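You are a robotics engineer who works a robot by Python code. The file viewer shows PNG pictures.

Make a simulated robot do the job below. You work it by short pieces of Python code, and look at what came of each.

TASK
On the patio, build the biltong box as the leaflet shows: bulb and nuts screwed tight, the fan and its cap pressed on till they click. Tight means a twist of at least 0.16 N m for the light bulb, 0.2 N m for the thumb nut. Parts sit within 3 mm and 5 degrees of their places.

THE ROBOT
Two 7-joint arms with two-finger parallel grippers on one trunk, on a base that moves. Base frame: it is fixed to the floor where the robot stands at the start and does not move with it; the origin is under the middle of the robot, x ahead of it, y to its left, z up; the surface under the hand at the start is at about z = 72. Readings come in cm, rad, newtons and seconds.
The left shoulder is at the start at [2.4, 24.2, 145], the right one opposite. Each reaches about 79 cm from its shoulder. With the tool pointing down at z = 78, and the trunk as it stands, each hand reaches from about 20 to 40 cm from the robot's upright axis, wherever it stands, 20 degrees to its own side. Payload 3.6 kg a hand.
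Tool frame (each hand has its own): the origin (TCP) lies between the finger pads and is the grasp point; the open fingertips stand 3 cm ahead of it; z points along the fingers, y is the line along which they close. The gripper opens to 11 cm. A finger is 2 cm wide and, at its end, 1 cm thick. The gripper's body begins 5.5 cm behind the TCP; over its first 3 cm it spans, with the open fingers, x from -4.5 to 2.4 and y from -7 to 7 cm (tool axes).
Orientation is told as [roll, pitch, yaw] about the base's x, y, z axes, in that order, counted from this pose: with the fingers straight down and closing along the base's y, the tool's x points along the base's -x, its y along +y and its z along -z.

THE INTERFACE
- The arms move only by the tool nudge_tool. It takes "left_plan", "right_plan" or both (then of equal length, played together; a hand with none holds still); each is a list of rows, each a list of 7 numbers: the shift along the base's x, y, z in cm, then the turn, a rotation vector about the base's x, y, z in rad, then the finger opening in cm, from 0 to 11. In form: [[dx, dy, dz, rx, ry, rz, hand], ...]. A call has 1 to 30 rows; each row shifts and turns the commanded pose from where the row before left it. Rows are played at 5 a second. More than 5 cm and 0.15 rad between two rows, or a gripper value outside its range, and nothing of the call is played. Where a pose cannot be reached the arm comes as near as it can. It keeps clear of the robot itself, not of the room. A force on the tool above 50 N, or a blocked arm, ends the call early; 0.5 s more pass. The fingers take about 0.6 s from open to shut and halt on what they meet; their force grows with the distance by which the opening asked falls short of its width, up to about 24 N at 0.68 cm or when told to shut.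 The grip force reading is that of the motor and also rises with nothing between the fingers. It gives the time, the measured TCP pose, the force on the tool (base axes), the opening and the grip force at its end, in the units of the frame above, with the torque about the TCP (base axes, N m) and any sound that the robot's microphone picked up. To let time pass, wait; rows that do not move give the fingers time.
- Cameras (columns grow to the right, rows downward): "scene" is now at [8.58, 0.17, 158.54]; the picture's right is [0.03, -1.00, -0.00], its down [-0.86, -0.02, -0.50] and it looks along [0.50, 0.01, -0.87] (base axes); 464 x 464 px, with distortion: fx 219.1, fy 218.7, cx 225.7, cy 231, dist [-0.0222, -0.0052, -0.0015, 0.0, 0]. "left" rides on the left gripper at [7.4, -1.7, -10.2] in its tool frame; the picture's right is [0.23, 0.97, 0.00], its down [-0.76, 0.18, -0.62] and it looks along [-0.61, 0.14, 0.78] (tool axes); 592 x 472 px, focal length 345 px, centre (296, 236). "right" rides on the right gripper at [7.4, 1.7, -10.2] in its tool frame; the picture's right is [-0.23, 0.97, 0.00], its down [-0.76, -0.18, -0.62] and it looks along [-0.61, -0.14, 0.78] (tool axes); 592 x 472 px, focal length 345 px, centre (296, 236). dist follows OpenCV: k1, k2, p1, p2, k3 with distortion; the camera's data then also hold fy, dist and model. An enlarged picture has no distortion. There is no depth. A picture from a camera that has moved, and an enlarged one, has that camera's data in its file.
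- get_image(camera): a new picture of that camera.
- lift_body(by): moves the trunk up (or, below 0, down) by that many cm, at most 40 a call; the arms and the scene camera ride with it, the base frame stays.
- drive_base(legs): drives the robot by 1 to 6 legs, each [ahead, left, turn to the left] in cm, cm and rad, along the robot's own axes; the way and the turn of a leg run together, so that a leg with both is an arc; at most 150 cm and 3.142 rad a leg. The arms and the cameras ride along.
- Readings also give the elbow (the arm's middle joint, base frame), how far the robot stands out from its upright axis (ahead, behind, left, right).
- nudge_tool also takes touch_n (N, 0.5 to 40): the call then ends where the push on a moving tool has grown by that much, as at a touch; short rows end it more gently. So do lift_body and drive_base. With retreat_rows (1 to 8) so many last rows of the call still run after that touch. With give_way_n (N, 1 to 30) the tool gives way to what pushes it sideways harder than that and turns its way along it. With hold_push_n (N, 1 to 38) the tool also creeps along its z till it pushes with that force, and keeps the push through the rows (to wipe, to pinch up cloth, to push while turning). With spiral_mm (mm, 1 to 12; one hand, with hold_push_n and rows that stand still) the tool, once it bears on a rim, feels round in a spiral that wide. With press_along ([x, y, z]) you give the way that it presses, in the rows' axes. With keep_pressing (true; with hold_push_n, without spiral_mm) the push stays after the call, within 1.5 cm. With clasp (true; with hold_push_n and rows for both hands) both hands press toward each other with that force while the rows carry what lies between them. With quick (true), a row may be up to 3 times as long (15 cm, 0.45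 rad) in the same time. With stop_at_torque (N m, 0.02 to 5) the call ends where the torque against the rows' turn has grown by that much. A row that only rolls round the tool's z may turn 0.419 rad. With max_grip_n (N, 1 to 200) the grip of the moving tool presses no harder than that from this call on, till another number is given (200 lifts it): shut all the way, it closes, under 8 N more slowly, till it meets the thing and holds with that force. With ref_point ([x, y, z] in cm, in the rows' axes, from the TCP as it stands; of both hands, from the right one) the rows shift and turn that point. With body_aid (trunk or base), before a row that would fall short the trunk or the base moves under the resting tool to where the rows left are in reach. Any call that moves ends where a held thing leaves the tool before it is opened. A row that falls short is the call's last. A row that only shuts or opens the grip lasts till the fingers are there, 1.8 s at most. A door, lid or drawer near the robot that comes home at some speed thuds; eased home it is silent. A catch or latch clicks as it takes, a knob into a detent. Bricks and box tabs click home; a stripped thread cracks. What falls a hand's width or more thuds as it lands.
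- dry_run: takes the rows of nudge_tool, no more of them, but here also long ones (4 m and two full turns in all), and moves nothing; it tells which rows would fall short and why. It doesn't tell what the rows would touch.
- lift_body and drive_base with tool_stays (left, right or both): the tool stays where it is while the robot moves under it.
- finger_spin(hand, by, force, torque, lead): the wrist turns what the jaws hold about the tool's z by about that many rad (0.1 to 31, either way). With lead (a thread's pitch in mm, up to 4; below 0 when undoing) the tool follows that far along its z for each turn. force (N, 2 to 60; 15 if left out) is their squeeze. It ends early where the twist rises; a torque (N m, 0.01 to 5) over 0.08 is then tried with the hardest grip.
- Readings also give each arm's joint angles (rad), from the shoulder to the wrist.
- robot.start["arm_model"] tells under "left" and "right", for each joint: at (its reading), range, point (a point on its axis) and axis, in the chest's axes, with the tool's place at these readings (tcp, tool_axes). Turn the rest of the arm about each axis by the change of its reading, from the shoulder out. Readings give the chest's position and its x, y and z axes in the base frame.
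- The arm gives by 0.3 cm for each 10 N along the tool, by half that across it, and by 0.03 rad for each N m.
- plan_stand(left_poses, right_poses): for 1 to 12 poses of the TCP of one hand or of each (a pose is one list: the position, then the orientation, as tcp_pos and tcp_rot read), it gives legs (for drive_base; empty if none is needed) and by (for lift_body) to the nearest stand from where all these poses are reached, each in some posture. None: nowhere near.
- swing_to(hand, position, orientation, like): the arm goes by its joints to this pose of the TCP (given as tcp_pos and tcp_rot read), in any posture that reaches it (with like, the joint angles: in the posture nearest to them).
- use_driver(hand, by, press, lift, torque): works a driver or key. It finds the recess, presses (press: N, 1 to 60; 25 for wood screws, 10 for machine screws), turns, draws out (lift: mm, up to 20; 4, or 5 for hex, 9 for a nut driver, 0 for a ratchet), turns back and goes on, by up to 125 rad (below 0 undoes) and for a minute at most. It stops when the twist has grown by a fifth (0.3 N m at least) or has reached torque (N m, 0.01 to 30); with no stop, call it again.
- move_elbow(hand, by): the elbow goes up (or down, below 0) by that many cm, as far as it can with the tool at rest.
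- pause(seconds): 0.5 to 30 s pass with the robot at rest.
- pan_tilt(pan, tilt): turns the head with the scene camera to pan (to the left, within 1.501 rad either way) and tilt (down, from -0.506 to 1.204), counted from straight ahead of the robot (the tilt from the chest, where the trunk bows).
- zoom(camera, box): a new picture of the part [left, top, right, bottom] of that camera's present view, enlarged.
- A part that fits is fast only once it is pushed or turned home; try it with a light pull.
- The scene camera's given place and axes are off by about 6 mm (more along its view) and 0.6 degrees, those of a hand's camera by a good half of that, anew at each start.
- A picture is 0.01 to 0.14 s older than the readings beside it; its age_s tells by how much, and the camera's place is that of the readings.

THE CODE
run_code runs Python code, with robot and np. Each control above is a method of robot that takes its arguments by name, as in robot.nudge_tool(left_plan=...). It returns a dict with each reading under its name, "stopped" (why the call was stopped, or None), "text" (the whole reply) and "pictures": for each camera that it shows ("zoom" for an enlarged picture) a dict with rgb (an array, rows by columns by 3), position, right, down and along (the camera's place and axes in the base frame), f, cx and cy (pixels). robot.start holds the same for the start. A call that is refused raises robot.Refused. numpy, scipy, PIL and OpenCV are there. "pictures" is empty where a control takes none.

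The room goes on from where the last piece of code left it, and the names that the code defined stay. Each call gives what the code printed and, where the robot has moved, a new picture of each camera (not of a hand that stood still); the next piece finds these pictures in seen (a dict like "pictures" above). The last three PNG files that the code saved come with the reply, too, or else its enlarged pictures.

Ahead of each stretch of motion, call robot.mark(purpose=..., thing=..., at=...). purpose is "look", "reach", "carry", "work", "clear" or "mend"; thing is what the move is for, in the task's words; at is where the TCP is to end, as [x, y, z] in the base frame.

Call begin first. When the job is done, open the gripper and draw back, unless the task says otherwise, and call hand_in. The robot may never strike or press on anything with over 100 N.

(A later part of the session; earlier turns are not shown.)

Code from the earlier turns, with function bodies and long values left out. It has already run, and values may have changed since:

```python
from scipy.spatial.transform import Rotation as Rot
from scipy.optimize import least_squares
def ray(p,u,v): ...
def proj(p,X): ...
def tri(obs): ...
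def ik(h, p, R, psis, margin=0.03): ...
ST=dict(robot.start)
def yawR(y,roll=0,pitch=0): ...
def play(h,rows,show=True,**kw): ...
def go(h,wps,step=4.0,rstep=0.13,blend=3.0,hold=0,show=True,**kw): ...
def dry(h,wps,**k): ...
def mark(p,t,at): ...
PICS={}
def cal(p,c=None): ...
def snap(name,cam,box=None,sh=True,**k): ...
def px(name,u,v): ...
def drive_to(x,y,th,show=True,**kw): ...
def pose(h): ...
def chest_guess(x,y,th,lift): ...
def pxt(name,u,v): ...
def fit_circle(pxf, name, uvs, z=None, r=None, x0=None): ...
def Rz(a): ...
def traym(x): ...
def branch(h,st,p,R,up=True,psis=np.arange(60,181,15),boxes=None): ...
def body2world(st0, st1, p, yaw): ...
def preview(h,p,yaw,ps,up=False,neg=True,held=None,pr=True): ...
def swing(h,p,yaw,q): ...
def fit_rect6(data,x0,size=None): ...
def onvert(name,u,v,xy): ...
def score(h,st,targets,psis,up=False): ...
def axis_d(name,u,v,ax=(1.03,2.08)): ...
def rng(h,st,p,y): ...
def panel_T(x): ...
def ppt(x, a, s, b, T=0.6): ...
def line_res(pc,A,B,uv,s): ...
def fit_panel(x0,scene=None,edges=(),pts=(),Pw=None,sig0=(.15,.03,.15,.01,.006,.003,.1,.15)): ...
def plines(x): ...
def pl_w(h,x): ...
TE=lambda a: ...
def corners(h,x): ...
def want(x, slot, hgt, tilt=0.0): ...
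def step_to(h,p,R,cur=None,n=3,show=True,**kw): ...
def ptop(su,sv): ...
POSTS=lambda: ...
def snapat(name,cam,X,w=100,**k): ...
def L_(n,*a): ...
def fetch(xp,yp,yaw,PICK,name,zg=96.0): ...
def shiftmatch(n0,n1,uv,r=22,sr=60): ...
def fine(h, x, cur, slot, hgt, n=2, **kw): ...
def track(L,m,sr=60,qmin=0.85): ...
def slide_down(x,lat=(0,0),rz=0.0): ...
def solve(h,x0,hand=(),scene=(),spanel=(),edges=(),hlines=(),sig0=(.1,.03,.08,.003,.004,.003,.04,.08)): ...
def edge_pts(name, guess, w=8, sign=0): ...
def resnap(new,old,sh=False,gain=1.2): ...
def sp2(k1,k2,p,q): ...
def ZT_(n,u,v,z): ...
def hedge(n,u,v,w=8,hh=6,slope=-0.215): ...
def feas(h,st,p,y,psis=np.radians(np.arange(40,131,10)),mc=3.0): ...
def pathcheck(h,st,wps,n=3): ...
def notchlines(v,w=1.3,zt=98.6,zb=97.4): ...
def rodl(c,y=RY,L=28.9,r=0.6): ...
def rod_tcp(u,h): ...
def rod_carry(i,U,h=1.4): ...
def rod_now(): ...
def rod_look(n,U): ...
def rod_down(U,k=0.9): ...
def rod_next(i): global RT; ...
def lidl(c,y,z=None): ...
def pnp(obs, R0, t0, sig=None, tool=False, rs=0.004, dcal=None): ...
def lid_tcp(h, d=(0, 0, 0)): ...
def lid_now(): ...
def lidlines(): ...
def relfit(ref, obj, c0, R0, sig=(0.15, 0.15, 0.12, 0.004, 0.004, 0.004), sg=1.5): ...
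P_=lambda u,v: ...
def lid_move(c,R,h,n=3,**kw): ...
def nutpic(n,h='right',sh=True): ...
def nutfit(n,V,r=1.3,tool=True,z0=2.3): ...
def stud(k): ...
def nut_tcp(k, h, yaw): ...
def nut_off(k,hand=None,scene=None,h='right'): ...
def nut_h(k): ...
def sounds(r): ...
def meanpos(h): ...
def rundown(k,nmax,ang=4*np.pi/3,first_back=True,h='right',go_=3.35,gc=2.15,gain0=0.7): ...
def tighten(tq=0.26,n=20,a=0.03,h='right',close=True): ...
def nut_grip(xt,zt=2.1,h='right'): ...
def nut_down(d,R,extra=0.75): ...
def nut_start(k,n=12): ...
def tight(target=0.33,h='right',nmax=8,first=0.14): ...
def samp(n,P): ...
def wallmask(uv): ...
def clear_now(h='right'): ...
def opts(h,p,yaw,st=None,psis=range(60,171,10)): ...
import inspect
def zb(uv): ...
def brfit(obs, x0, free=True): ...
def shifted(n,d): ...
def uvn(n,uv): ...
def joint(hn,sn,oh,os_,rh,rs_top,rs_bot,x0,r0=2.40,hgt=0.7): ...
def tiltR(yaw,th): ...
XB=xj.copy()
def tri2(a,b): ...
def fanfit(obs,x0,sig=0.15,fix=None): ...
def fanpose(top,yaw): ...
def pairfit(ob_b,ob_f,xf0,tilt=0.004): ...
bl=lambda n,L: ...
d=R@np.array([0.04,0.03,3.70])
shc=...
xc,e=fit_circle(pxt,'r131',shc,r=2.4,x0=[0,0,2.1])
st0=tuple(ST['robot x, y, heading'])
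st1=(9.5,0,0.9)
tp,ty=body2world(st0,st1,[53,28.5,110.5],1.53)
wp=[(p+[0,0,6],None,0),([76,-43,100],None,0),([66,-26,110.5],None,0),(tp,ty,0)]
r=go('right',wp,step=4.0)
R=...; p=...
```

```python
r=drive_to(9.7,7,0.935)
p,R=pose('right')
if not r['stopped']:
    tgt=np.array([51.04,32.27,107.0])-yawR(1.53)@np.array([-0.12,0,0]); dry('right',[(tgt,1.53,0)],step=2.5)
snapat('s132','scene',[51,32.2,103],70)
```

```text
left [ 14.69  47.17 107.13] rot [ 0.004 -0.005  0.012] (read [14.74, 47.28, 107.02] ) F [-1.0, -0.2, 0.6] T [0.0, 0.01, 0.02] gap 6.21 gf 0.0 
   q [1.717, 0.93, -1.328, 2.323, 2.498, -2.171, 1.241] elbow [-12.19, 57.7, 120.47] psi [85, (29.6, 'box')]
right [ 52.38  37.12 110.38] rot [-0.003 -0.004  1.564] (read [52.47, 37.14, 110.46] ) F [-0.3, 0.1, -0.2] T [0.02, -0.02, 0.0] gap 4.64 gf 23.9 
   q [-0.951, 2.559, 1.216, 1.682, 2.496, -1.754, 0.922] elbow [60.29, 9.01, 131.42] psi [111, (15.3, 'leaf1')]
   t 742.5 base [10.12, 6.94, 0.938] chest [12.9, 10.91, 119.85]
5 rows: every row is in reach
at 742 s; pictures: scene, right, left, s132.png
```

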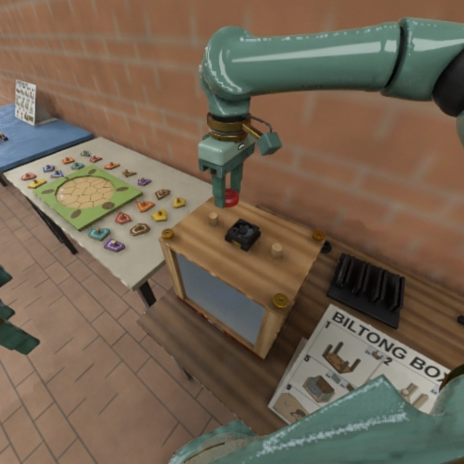

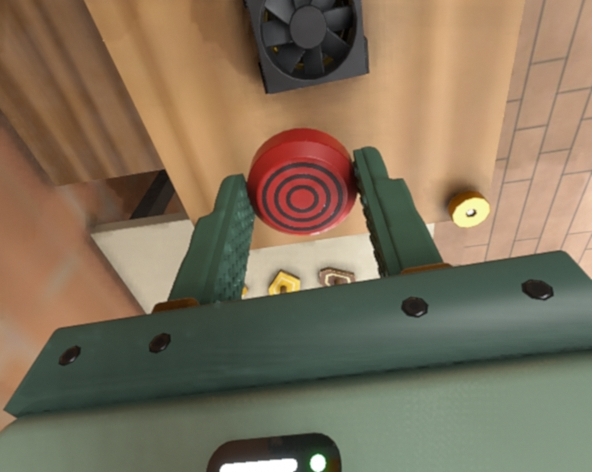

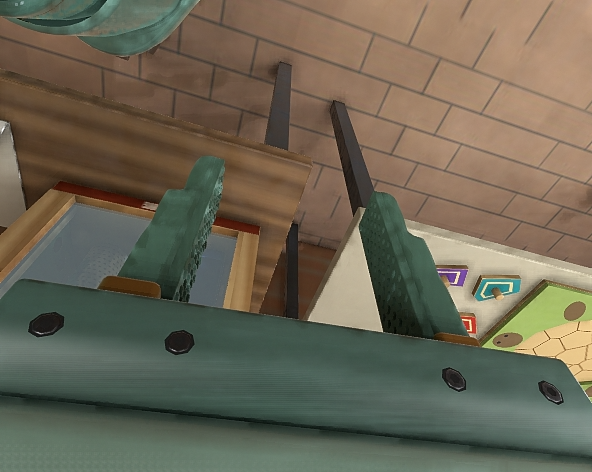

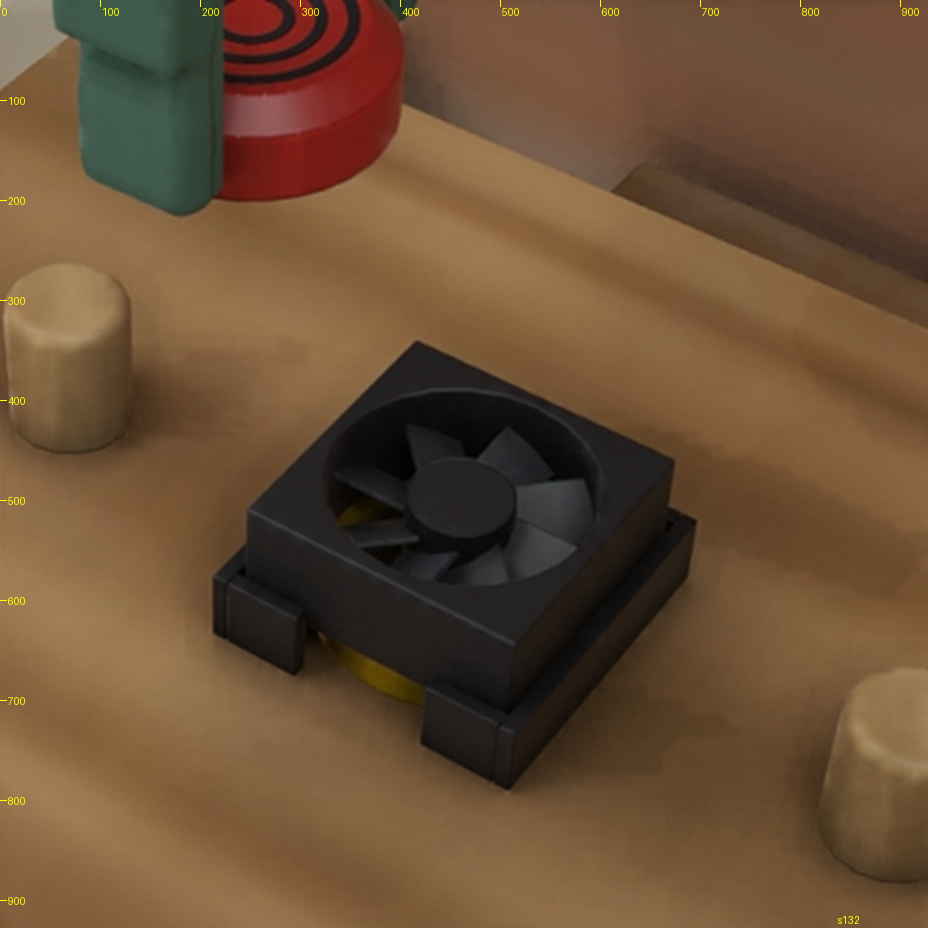

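```python
print(tri([px('s132',461,498),(cal(dict(seen['right'],cam='right')),308,25)]))
tgt=np.array([51.03,32.27,106.6])-yawR(1.53)@np.array([-0.12,0,0])
r=go('right',[(tgt+[0,0,1.0],1.53,0),(tgt,1.53,0)],step=2.0,blend=0.8)
snap('r133','right',[190,80,410,256]); snapat('s133','scene',[51,32.2,103],70)
```

```text
(array([ 50.874,  32.109, 102.354]), [0.025, 0.025])
right joints allow a turn about the tool's z of: [2.094, -4.189]
right [ 51.1   32.21 106.5 ] rot [ 0.003 -0.     1.53 ] (read [51.05, 32.26, 106.42] ) F [-0.1, -0.6, -0.2] T [-0.01, -0.03, -0.01] gap 4.64 gf 24.3 
   q [-0.979, 2.424, 1.187, 1.939, 2.363, -1.656, 1.033] elbow [62.19, 5.88, 129.83] psi [109, (15.7, 'leaf1')]
   t 744.2 base [10.12, 6.92, 0.938] chest [12.78, 10.79, 120.3]
at 744 s; pictures: scene, right, r133.png, s133.png
```

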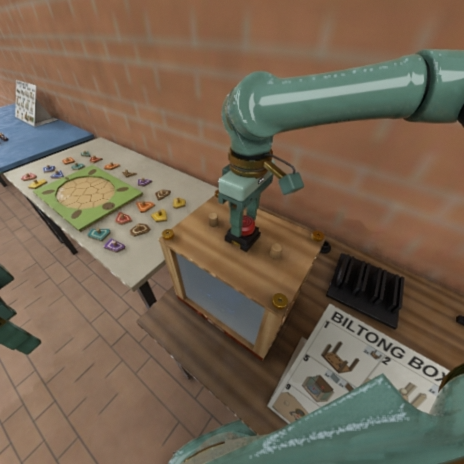

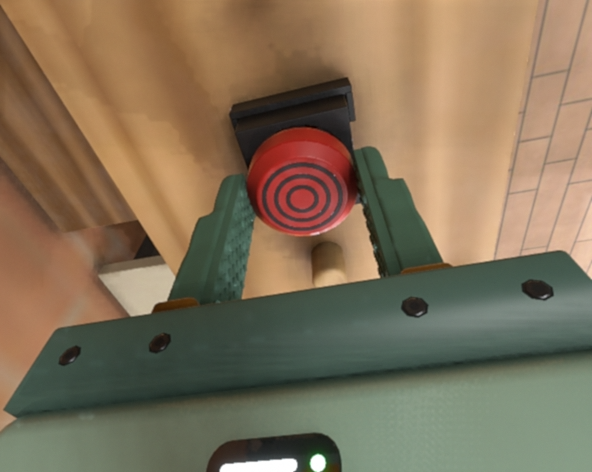

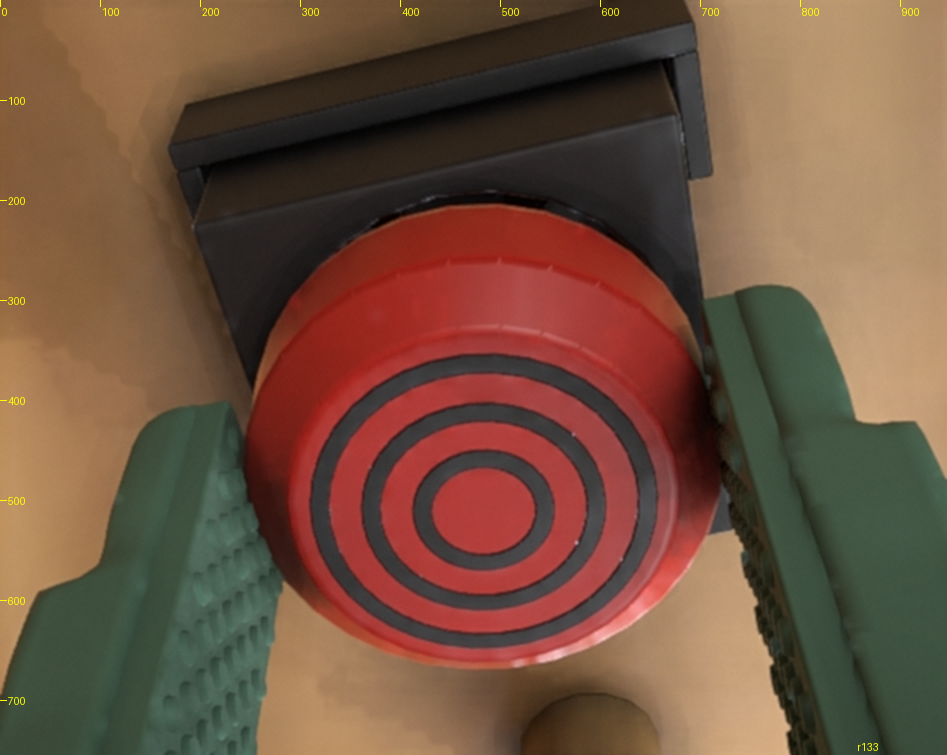

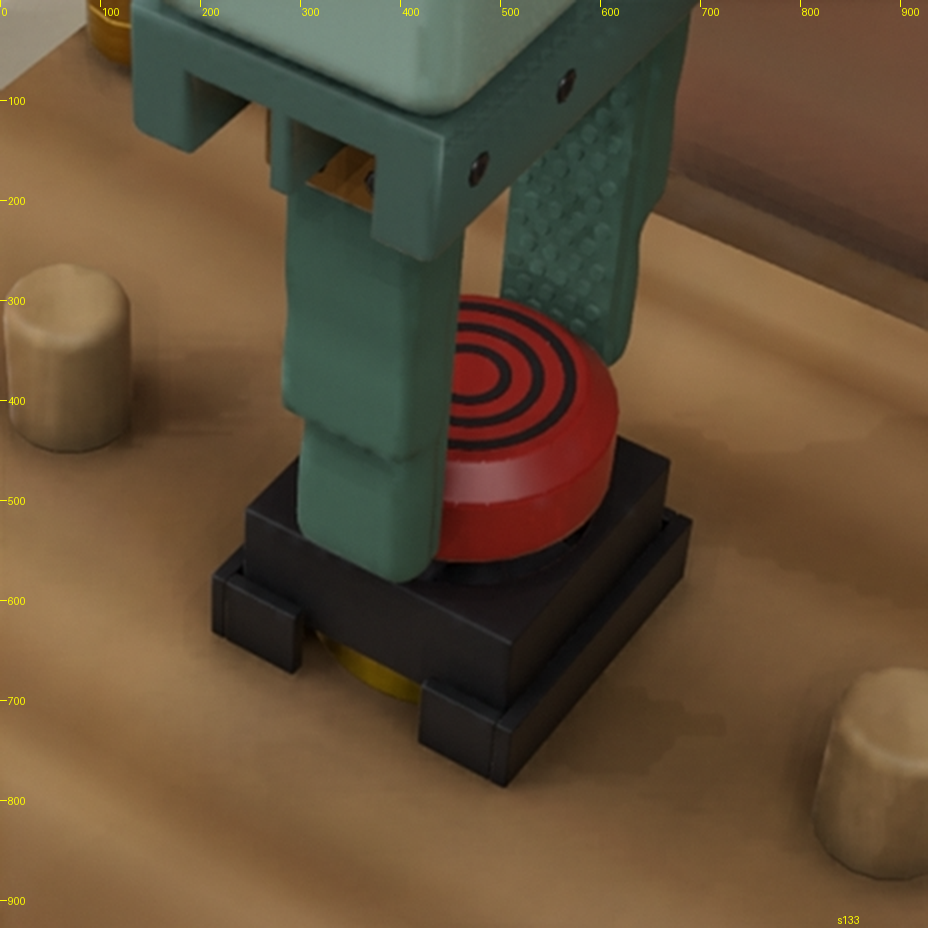

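```python
def capfit(ob_b,ob_f,sh,bt,ctr,x0,tilt=0.02):
    names=sorted({o[0] for o in ob_b+ob_f})
    def f(x):
        o=[]; C={n:shifted(n,x[10+3*i:13+3*i]) for i,n in enumerate(names)}; Rb=Rz(x[8]); Rc_=Rot.from_rotvec([x[3],x[4],0]).as_matrix(); nz=Rc_[:,2]
        for n,(su,sv,k,t),uv in ob_b:
            P=XB[:3]+Rb@np.array([su*2.85,sv*(2.85 if k=='c' else 1.21),1.348*t]); o+=list((proj(C[n],P)[0]-uvn(n,uv))*PICS[n]['scale']/1.5)
        for n,(sa,sb,t),uv in ob_f:
            P=XB[:3]+Rb@np.array([sa*2.48,sb*2.48,x[9]]); o+=list((proj(C[n],P)[0]-uvn(n,uv))*PICS[n]['scale']/1.5)
        for L,hz in ((sh,x[6]),(bt,0)):
            for n,uv in L:
                oo,d=ray(C[n],*uvn(n,uv)); c0=x[:3]+nz*hz; X=oo+d*((c0-oo)@nz)/(d@nz); o.append((np.linalg.norm(X-c0)-x[5])/0.025)
        for n,uv in ctr: o+=list((proj(C[n],x[:3]+nz*x[7])[0]-uvn(n,uv))*PICS[n]['scale']/2)
        o+=list(x[10:]/0.2)+[x[3]/tilt,x[4]/tilt,(x[5]-2.39)/0.02,(x[6]-1.15)/0.1,(x[7]-1.66)/0.1,(x[8]+0.043)/0.01,(x[9]-2.8)/0.02]
        return np.array(o)
    s=least_squares(f,np.r_[x0,0,0,2.39,1.15,1.66,-0.043,2.8,np.zeros(3*len(names))],x_scale='jac'); x=s.x; sd=np.sqrt(np.diag(np.linalg.inv(s.jac.T@s.jac)))
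    print('cap foot rel fan top',np.round(x[:3]-XB[:3]-[0,0,x[9]],3),'sd',np.round(sd[:5],3),'tilt',np.round(x[3:5],4),'r,h,H',np.round(x[5:8],3),'fan top',x[9].round(3)); print(np.round(s.fun,1)); return x
pl=lambda n,L:[(n,uv) for uv in L]
ob_b=bl('r133',[((1,-1,'c',1),(168,148)),((1,-1,'c',0),(186,104)),((-1,-1,'c',1),(694,24)),((-1,-1,'g',1),(713,175))])+bl('s133',[((-1,1,'c',1),(211,575)),((-1,1,'c',0),(211,632)),((-1,-1,'c',1),(508,729)),((-1,-1,'c',0),(504,787)),((1,-1,'c',1),(692,520))])
ob_f=bl('r133',[((1,-1,1),(193,227)),((-1,-1,1),(679,115))])+bl('s133',[((-1,1,1),(245,510)),((-1,-1,1),(510,643)),((1,-1,1),(670,461))])
SHR=[(490,258),(595,283),(680,350),(722,450),(700,545),(615,632),(490,668),(375,643),(290,575),(244,460),(280,355),(380,278)]; BTR=[(490,203),(400,216),(570,217),(330,255),(640,257)]
xk=capfit(ob_b,ob_f,pl('r133',SHR)+pl('s133',[(619,410),(600,460),(550,491),(480,503),(445,501)]),pl('r133',BTR)+pl('s133',[(470,561),(520,557),(570,535),(600,505)]),[('r133',(484,511)),('s133',(470,375))],[51.1,32.3,103.1])
```

```text
cap foot rel fan top [0.012 0.01  0.618] sd [0.015 0.021 0.032 0.008 0.009] tilt [-0.002  0.024] r,h,H [2.372 1.245 1.741] fan top 2.802
[-0.  -0.1 -0.2  1.3 -0.  -0.7 -0.   1.   0.8 -0.   0.8 -0.9  1.3  2.  -0.2  0.2 -0.7 -0.3  0.2 -0.5  0.2 -0.  -0.3 -0.9 -0.6  0.9  0.2 -0.4 -0.3 -0.6 -1.
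  0.  -0.7 -0.2  1.3 -0.1 -1.7  0.3 -0.2 -0.3 -0.1  0.9 -0.  -0.3  0.2 -0.2  0.4  0.2  0.6  0.3 -0.5  0.6 -0.   0.2 -0.8 -0.6 -0.2 -0.3 -0.2 -0.2  0.1 -0.4
 -0.2  0.1 -0.1  1.2 -0.9  0.9  0.8  0.1  0.1]
at 744 s; pictures: none, as the robot has not moved
```

```python
mark('work','fan cap',pose('right')[0]-[0,0,0.62])
r=play('right',[[0,0,-0.2,0,0,0,0]]*2+[[0,0,-0.1,0,0,0,0]]*8,touch_n=12); print(sounds(r))
snap('r134','right',[190,80,410,256]); snapat('s134','scene',[51,32.2,103],70)
```

```text
STOPPED: stopped in row 10 (right hand): the force on the tool changed by as much as was asked; the commanded pose now lies on the row's line, as far along as the tool got
right joints allow a turn about the tool's z of: [2.094, -4.014] | heard: snap, pop | stopped in row 10 (right hand): the force on the tool changed by as much as was asked; the commanded pose now lies on the row's line, as far along as the tool got
right [ 51.12  32.12 105.9 ] rot [0.002 0.    1.529] (read [51.12, 32.25, 106.06] ) F [-1.1, -0.4, 0.2] T [-0.01, -0.02, -0.03] gap 4.64 gf 23.7 
   q [-0.984, 2.424, 1.176, 1.943, 2.347, -1.639, 1.028] elbow [62.2, 5.81, 129.83] psi [110, (15.7, 'leaf1')]
   t 746.8 base [10.12, 6.92, 0.938] chest [12.78, 10.76, 120.3]
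['heard: snap, pop']
at 747 s; pictures: scene, right, r134.png, s134.png
```

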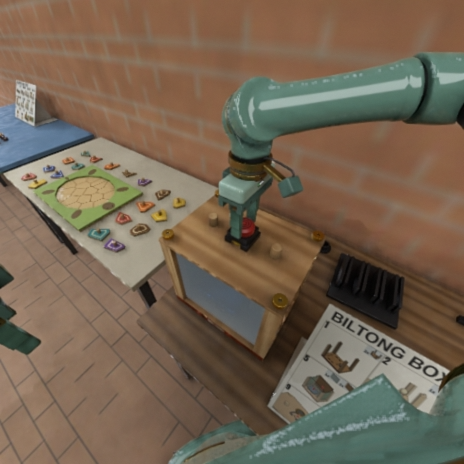

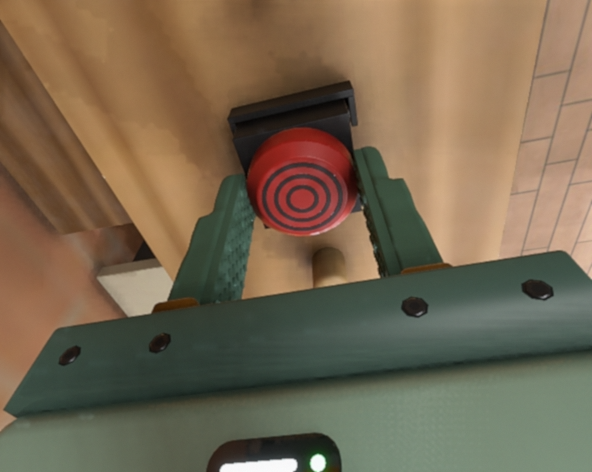

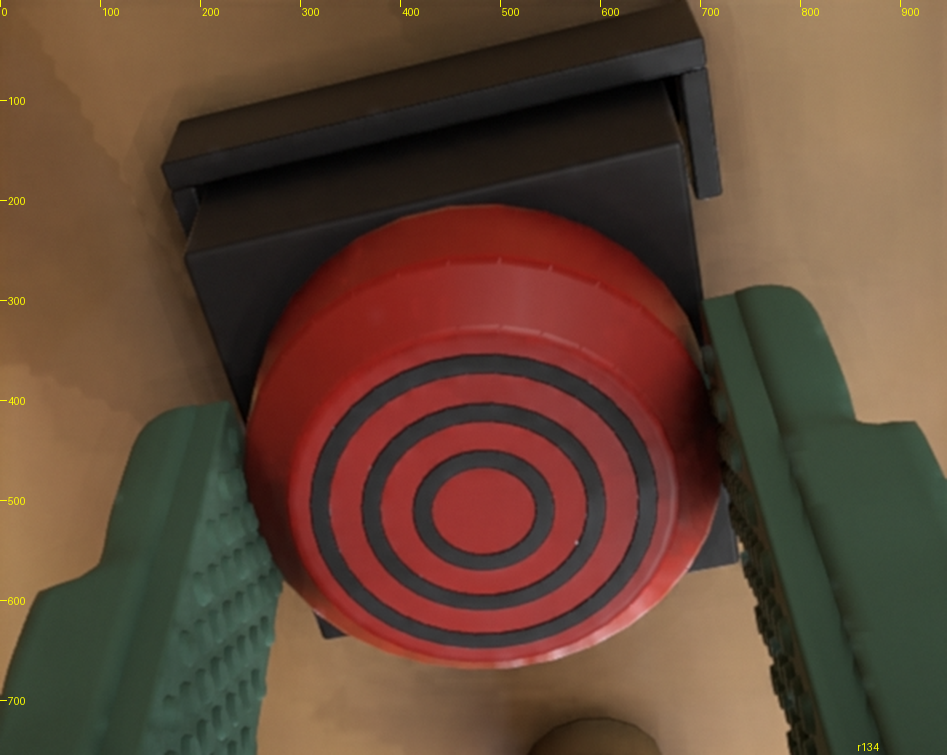

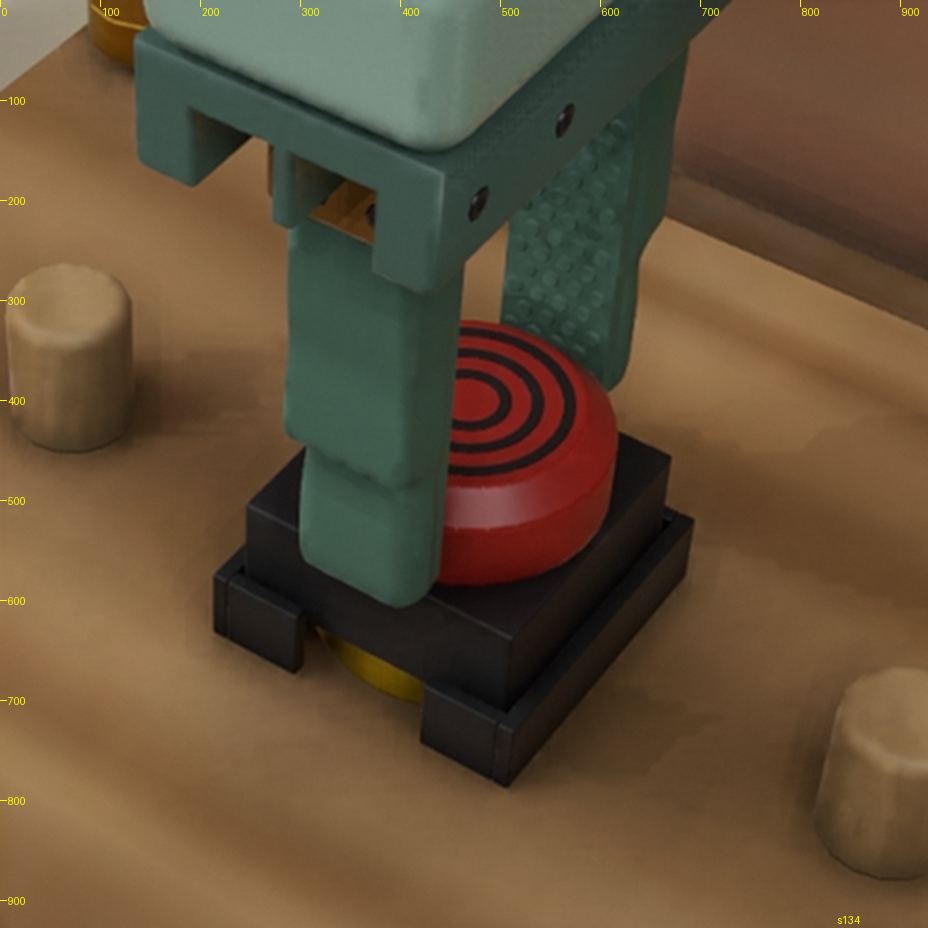

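```python
print(r['text'])
def capfit2(*a,**k):
    return capfit(*a,**k)
src=inspect.getsource(capfit).replace('(x[9]-2.8)/0.02','(x[9]-2.8)/0.5').replace('def capfit','def capfitF')
exec(src)
xk0=capfitF(ob_b,ob_f,pl('r133',SHR)+pl('s133',[(619,410),(600,460),(550,491),(480,503),(445,501)]),pl('r133',BTR)+pl('s133',[(470,561),(520,557),(570,535),(600,505)]),[('r133',(484,511)),('s133',(470,375))],[51.1,32.3,103.1])
ob_b2=bl('r134',[((1,-1,'c',1),(160,167)),((1,-1,'c',0),(180,121)),((-1,-1,'c',1),(703,39)),((-1,-1,'g',1),(723,195))])+bl('s134',[((-1,1,'c',1),(213,574)),((-1,1,'c',0),(213,631)),((-1,-1,'c',1),(510,728)),((-1,-1,'c',0),(506,787)),((1,-1,'c',1),(694,519))])
ob_f2=bl('r134',[((1,-1,1),(185,258)),((-1,-1,1),(682,143)),((1,1,1),(325,639)),((-1,1,1),(739,562))])+bl('s134',[((-1,1,1),(246,505)),((-1,-1,1),(511,638)),((1,-1,1),(671,457))])
xk=capfitF(ob_b2,ob_f2,pl('r134',SHR)+pl('s134',[(618,435),(600,484),(550,515),(480,528),(445,526)]),pl('r134',BTR)+pl('s134',[(470,584),(520,580),(570,558),(600,528)]),[('r134',(484,511)),('s134',(470,400))],[51.1,32.3,102.5])
```

```text
clock: 746.8
left_tcp_pos: [14.73, 47.3, 107.02]
left_tcp_rot: [0.003, -0.007, 0.009]
left_wrist_force: [0.4, 0.4, 0.3]
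left_ft_torque: [0.01, 0.01, -0.02]
left_finger_gap: 6.21
left_grasp_force: 0.1
left_joint angles: [1.707, 0.93, -1.328, 2.323, 2.489, -2.168, 1.237]
left_elbow: [-12.02, 57.54, 120.68]
right_tcp_pos: [51.12, 32.25, 106.06]
right_tcp_rot: [0.002, 0.0, 1.532]
right_wrist_force: [-1.1, -0.4, 0.2]
right_ft_torque: [-0.01, -0.02, -0.03]
right_finger_gap: 4.64
right_grasp_force: 23.7
right_joint angles: [-0.984, 2.424, 1.176, 1.943, 2.347, -1.639, 1.028]
right_elbow: [62.2, 5.81, 129.83]
right joints allow a turn about the tool's z of: [2.094, -4.014]
trunk travel left (down, up): [-31.4, 44.9]
robot x, y, heading: [10.12, 6.92, 0.938]
stands out: [50.3, 30.4, 54.3, 49.8]
chest position: [12.78, 10.76, 120.3]
chest axes: [[0.5869, 0.7982, -0.1359], [-0.8056, 0.5924, 0.0], [0.0805, 0.1095, 0.9907]]
head pan, tilt: [-0.351, 0.801]
heard: snap, pop
stopped in row 10 (right hand): the force on the tool changed by as much as was asked; the commanded pose now lies on the row's line, as far along as the tool got
cap foot rel fan top [0.012 0.01  0.617] sd [0.015 0.021 0.033 0.008 0.009] tilt [-0.002  0.024] r,h,H [2.372 1.245 1.741] fan top 2.805
[ 0.  -0.1 -0.2  1.3 -0.  -0.7 -0.   1.   0.8 -0.   0.8 -0.9  1.3  2.1 -0.2  0.2 -0.7 -0.3  0.2 -0.5  0.3  0.  -0.3 -0.9 -0.6  0.9  0.2 -0.4 -0.3 -0.6 -1.
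  0.  -0.7 -0.2  1.3 -0.1 -1.7  0.3 -0.2 -0.3 -0.1  0.9 -0.  -0.3  0.2 -0.2  0.4  0.2  0.6  0.3 -0.5  0.6 -0.   0.2 -0.8 -0.6 -0.2 -0.3 -0.2 -0.2  0.1 -0.4
 -0.2  0.2 -0.1  1.2 -0.9  0.9  0.8  0.1  0. ]
cap foot rel fan top [ 0.006 -0.01   0.005] sd [0.014 0.02  0.032 0.008 0.009] tilt [-0.004  0.022] r,h,H [2.377 1.233 1.732] fan top 2.904
[ 0.6  0.4 -0.4  1.8 -2.3  1.3 -2.9  1.4  0.6  0.2  0.6 -0.7  0.7  2.3 -0.7 -0.2 -1.   0.2 -0.1 -3.1  2.8 -1.9  0.2  0.8  2.3  0.9  0.2 -1.  -0.2  0.9  1.
 -0.8 -0.3 -0.8 -1.1 -0.  -0.7 -0.1  1.4 -0.1 -1.7  0.3 -0.2 -0.3 -0.2  1.1 -0.3 -0.1  0.3 -0.1  0.5  0.3  0.6  0.3 -0.7  0.5  0.1  0.4 -0.8 -0.6 -0.2 -0.4
 -0.3  0.1  0.6 -0.5 -0.1  0.3 -0.2  1.1 -0.7  0.8  0.7  0.   0.2]
at 747 s; pictures: none, as the robot has not moved
```

```python
p_seat=pose('right')[0]-[0,0,0.10]
mark('mend','fan',p_seat)
r=play('right',[[0,0,0.2,0,0,0,0],[0,0,0.3,0,0,0,0],[0,0,0.3,0,0,0,0],[0,0,0.2,0,0,0,0]]); print(sounds(r))
snap('r135','right',[190,65,410,241]); snapat('s135','scene',[51,32.2,103],70)
```

```text
right joints allow a turn about the tool's z of: [2.094, -4.189]
right [ 51.12  32.23 107.01] rot [ 0.001 -0.001  1.531] (read [51.12, 32.29, 107.09] ) F [-0.1, -0.4, -0.5] T [-0.03, 0.02, -0.03] gap 4.64 gf 23.8 
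   q [-0.958, 2.428, 1.175, 1.934, 2.379, -1.655, 1.023] elbow [61.83, 5.69, 130.43] psi [110, (15.7, 'leaf1')]
   t 748.1 base [10.12, 6.92, 0.938] chest [12.79, 10.76, 120.3]
[]
at 748 s; pictures: scene, right, r135.png, s135.png
```

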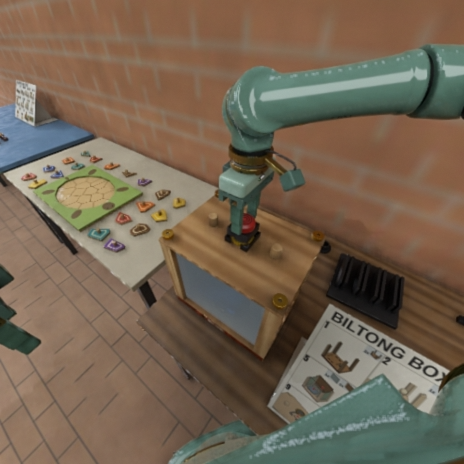

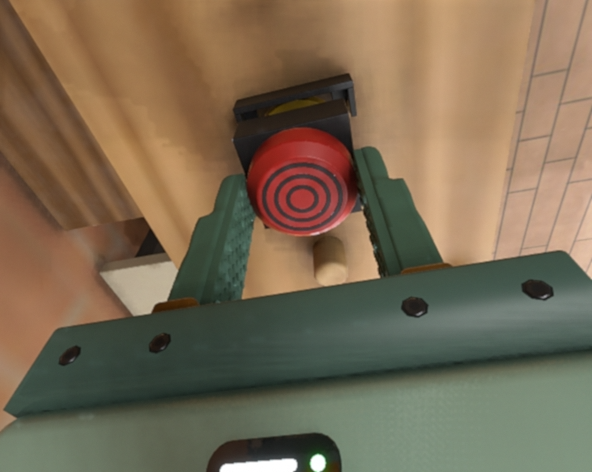

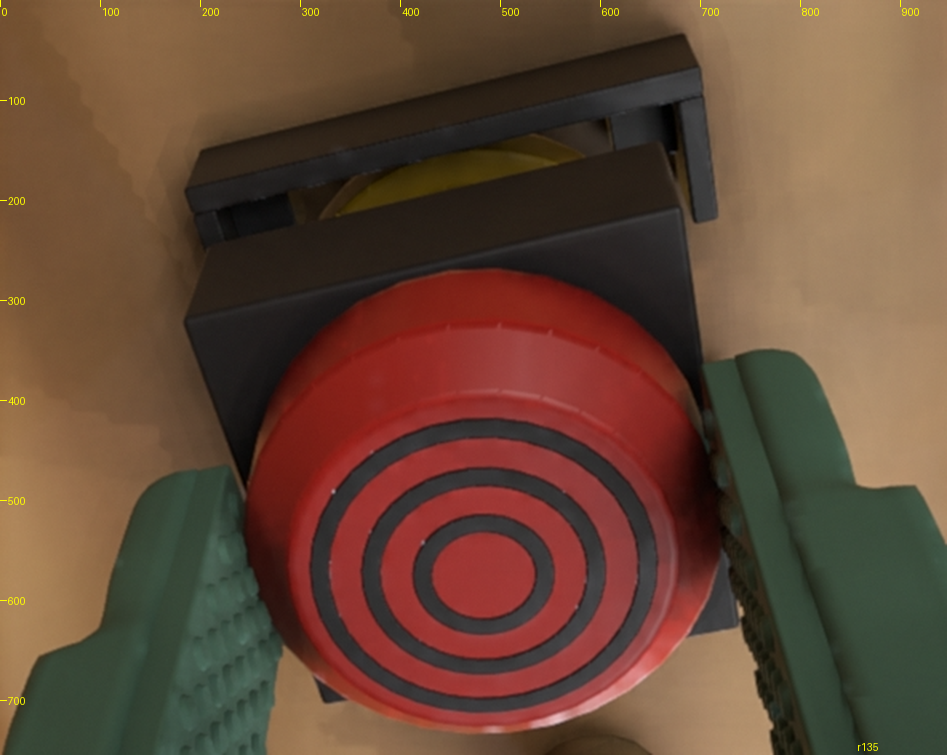

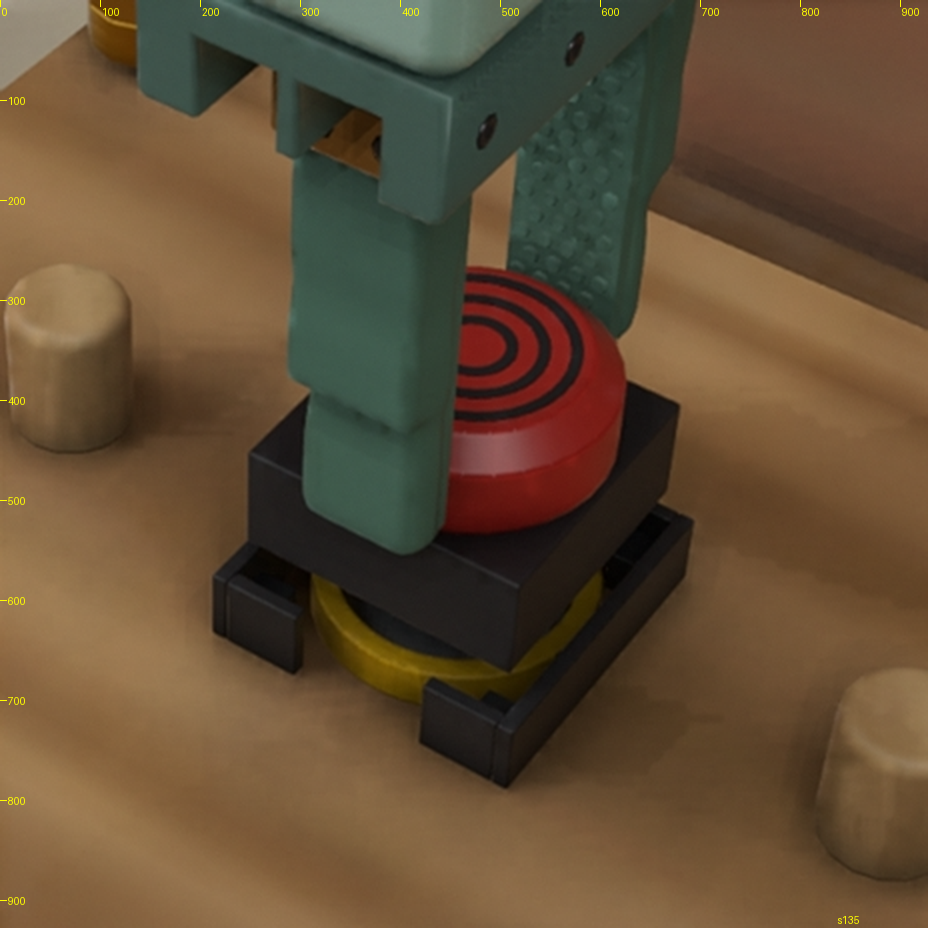

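```python
BR_S=[((-1,1,'c',1),(212,575)),((-1,1,'c',0),(212,632)),((-1,-1,'c',1),(509,729)),((-1,-1,'c',0),(505,788)),((1,-1,'c',1),(693,520)),((-1,1,'g',0),(297,674)),((-1,-1,'g',0),(419,741))]
FR5=[((1,-1,1),(185,322)),((-1,-1,1),(682,207)),((1,-1,0),(207,248)),((-1,-1,0),(660,141)),((1,1,1),(325,703)),((-1,1,1),(739,626))]
ob_b=bl('r135',[((1,-1,'c',1),(185,190)),((1,-1,'c',0),(202,150)),((-1,-1,'c',1),(700,69)),((-1,-1,'c',0),(683,33)),((-1,-1,'g',1),(719,217))])+bl('s135',BR_S)
ob_f=bl('r135',FR5)+bl('s135',[((-1,1,1),(248,454)),((-1,1,0),(248,541)),((-1,-1,1),(518,586)),((-1,-1,0),(511,671)),((1,-1,1),(680,405)),((1,-1,0),(668,490))])
x7=pairfit(ob_b,ob_f,[51,32.2,103.5],tilt=0.03)
```

```text
fan bottom rel bracket floor [0.174 0.069 1.927] sd [0.013 0.014 0.028] dyaw 0.0038 tilt [-0.009 -0.001] sizes [2.481 1.951 2.851 1.216 1.355]
res [ 0.7  0.3  0.2  0.4 -0.2 -1.1  1.6  0.8 -1.1  1.7  1.8  0.   1.8 -1.   2.6  3.   0.3 -0.5 -0.3 -0.5 -2.5  0.3 -0.3  0.  -1.8 -0.1 -0.4  0.7  1.4 -1.8 -0.6
 -1.3  0.2  0.5  0.3  0.   0.2 -0.   0.1 -0.5 -0.5  0.3 -1.8  1.7 -0.4 -2.3 -0.9 -0.8]
at 748 s; pictures: none, as the robot has not moved
```

```python
x8=pairfit(ob_b2,ob_f2,[51,32.2,102.5],tilt=0.01)
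snap('r135z','right',[220,60,370,180]); snapat('s135z','scene',[51,32.2,101.6],44)
```

```text
fan bottom rel bracket floor [0.058 0.053 0.805] sd [0.014 0.017 0.033] dyaw 0.0034 tilt [-0.006  0.003] sizes [2.476 1.98  2.852 1.217 1.357]
res [ 1.2 -0.5 -0.   1.2  0.4 -0.1 -0.7  0.5  0.7 -0.5  0.7 -1.4  1.8  3.  -0.5 -0.3 -0.5 -0.6 -1.3 -1.4 -0.3  0.1  0.3  0.1  0.6  0.3 -0.4  0.1 -1.   0.6 -0.7
 -1.2]
at 748 s; pictures: r135z.png, s135z.png
```

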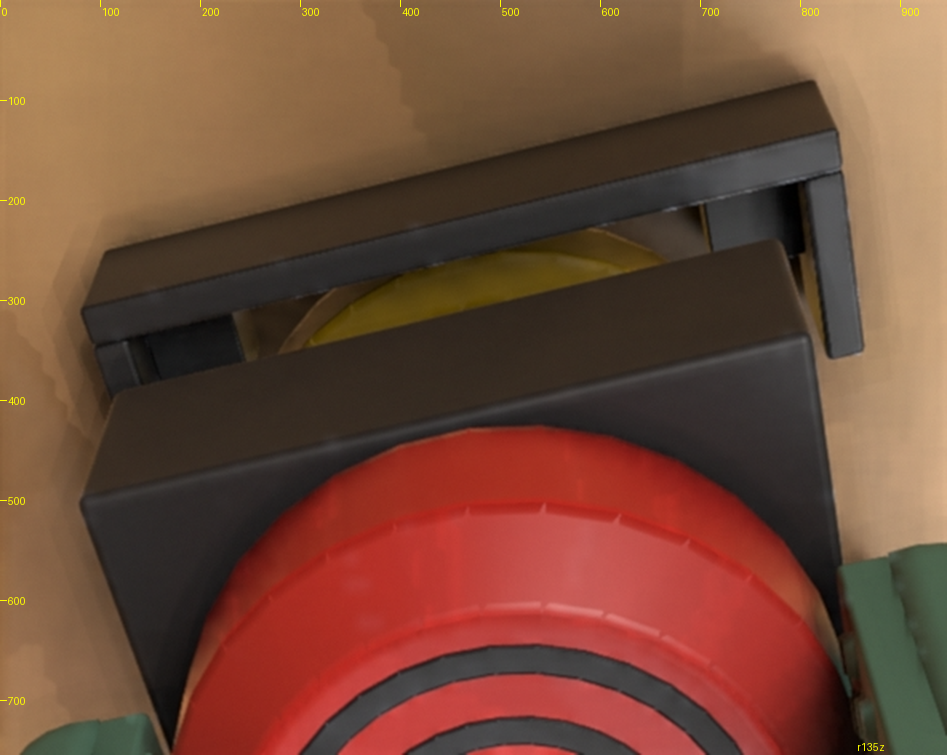

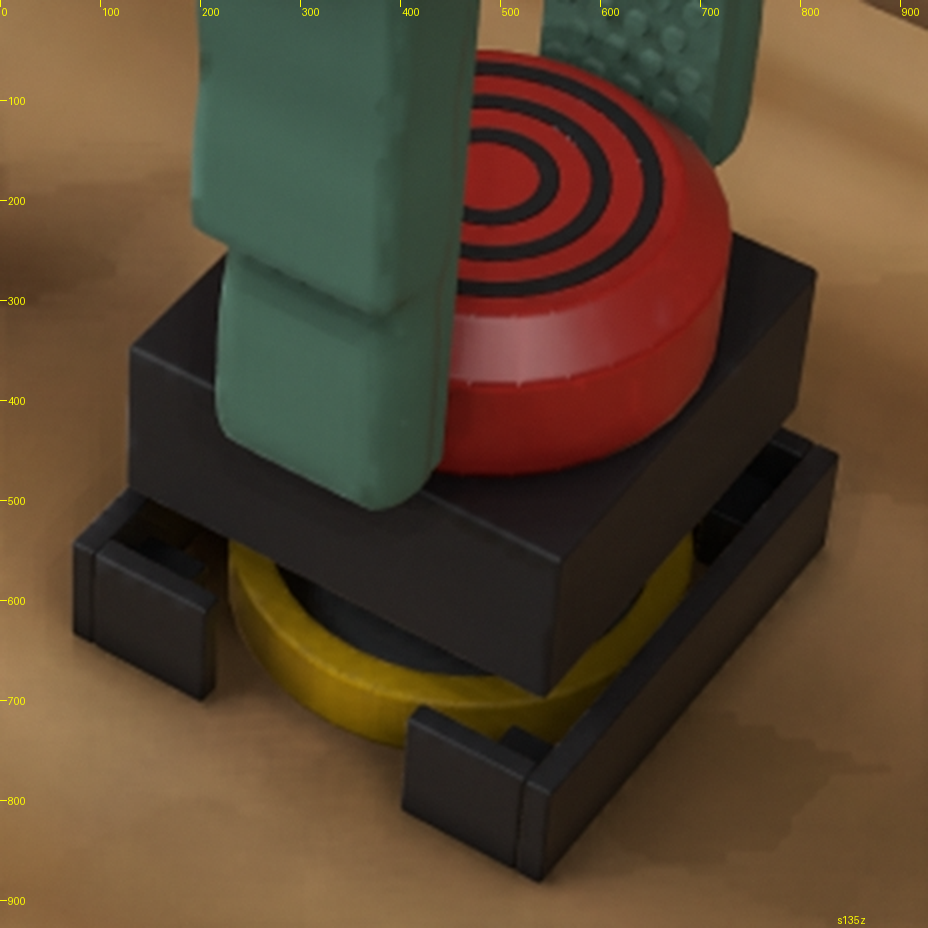

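```python
refc=[0,0,-5.4]
r=play('right',[[-0.11,-0.04,-0.2,0.003,0,-0.002,0],[-0.05,-0.015,-0.2,0.003,0,-0.001,0]],ref_point=refc)
snap('r136','right',[190,65,410,241]); snapat('s136','scene',[51,32.2,103],70)
```

```text
right joints allow a turn about the tool's z of: [2.094, -4.189]
right [ 51.08  32.07 106.59] rot [ 0.002 -0.     1.531] (read [51.13, 32.19, 106.58] ) F [-0.1, -0.4, -0.8] T [0.02, 0.0, 0.02] gap 4.64 gf 23.3 
   q [-0.965, 2.428, 1.169, 1.941, 2.365, -1.642, 1.025] elbow [61.82, 5.97, 130.4] psi [110, (15.7, 'leaf1')]
   t 748.7 base [10.12, 6.92, 0.938] chest [12.79, 10.77, 120.3]
at 749 s; pictures: scene, right, r136.png, s136.png
```

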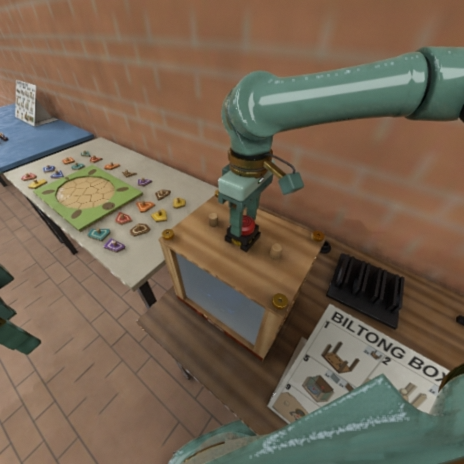

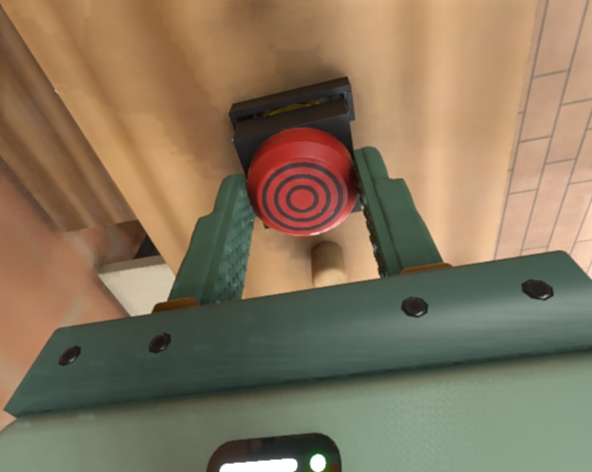

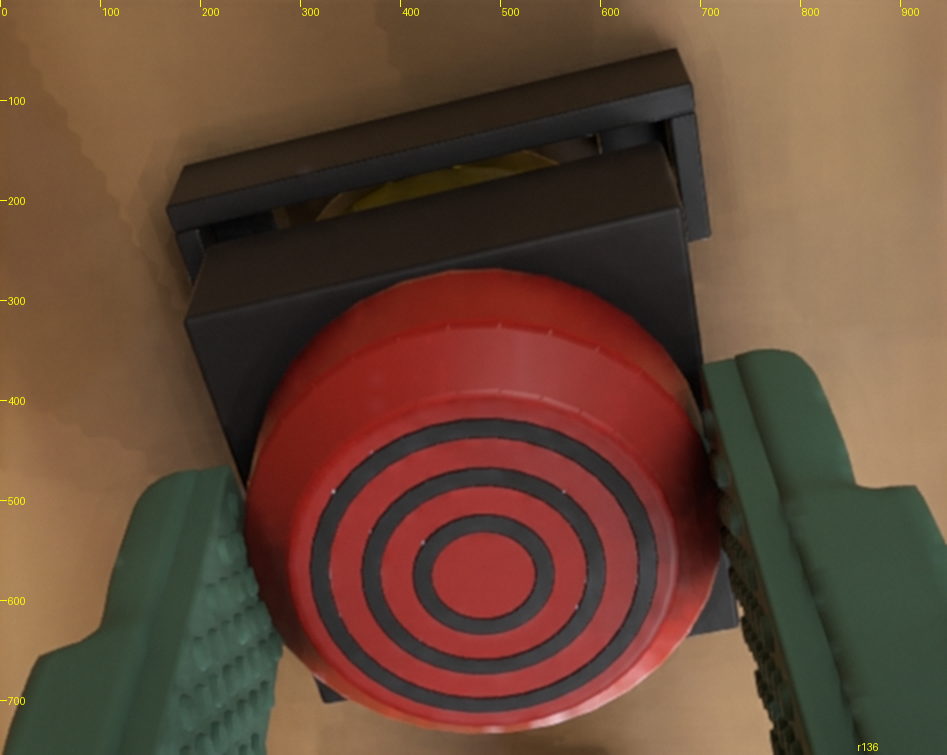

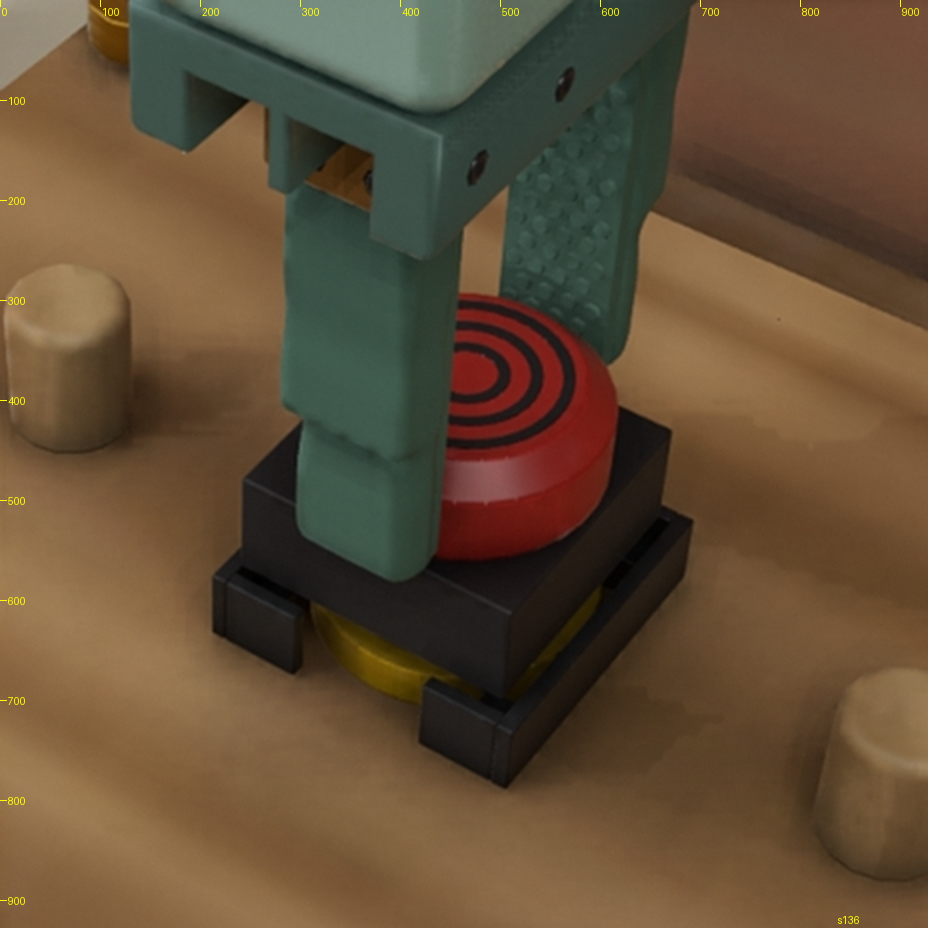

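```python
ob_b=bl('r136',[((1,-1,'c',1),(165,209)),((1,-1,'c',0),(184,166)),((-1,-1,'c',1),(692,84)),((-1,-1,'c',0),(676,47)),((-1,-1,'g',1),(712,235))])+bl('s136',BR_S)
ob_f=bl('r136',FR5)+bl('s136',[((-1,1,1),(243,480)),((-1,1,0),(243,565)),((-1,-1,1),(509,611)),((-1,-1,0),(502,697)),((1,-1,1),(672,431)),((1,-1,0),(661,514))])
x7=pairfit(ob_b,ob_f,[51,32.2,103.1],tilt=0.03)
```

```text
fan bottom rel bracket floor [0.038 0.075 1.457] sd [0.013 0.014 0.028] dyaw 0.0008 tilt [-0.01  -0.002] sizes [2.479 1.953 2.853 1.215 1.356]
res [ 1.4 -0.6  0.3  0.6 -0.2 -0.9  0.6  0.3 -1.   1.5  1.5 -0.1  1.4 -1.1  2.6  2.8  0.3 -0.6 -0.5 -0.9 -2.7  0.2 -0.5 -0.2 -1.5 -0.1  0.2  1.1  1.2 -1.8 -0.6
 -1.1 -0.2  0.8  0.   0.2 -0.2 -0.2 -0.   0.   0.5  1.6 -0.5  0.7 -0.4 -2.4 -1.6 -0.1]
at 749 s; pictures: none, as the robot has not moved
```

```python
r=play('right',[[-0.03,-0.06,-0.02,0.005,0,0,0],[0,0,-0.08,0,0,0,0],[0,0,-0.12,0,0,0,0],[0,0,-0.12,0,0,0,0],[0,0,0,0,0,0,0],[0,0,0,0,0,0,0]],ref_point=refc,touch_n=5); print(sounds(r),r.get('right_mean force'))
snap('r137','right',[190,65,410,241]); snapat('s137','scene',[51,32.2,103],70)
```

```text
right joints allow a turn about the tool's z of: [2.094, -4.014]
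right [ 50.8   32.03 106.17] rot [-0.001 -0.007  1.526] (read [50.84, 32.04, 106.17] ) F [0.7, -0.5, 0.8] T [0.0, -0.07, 0.01] gap 4.64 gf 23.9 
   q [-0.969, 2.423, 1.164, 1.96, 2.34, -1.623, 1.037] elbow [62.08, 5.49, 130.19] psi [110, (15.7, 'leaf1')]
   t 750.1 base [10.12, 6.92, 0.938] chest [12.81, 10.78, 120.3]
[] [1.76, 0.58, -0.55]
at 750 s; pictures: scene, right, r137.png, s137.png
```

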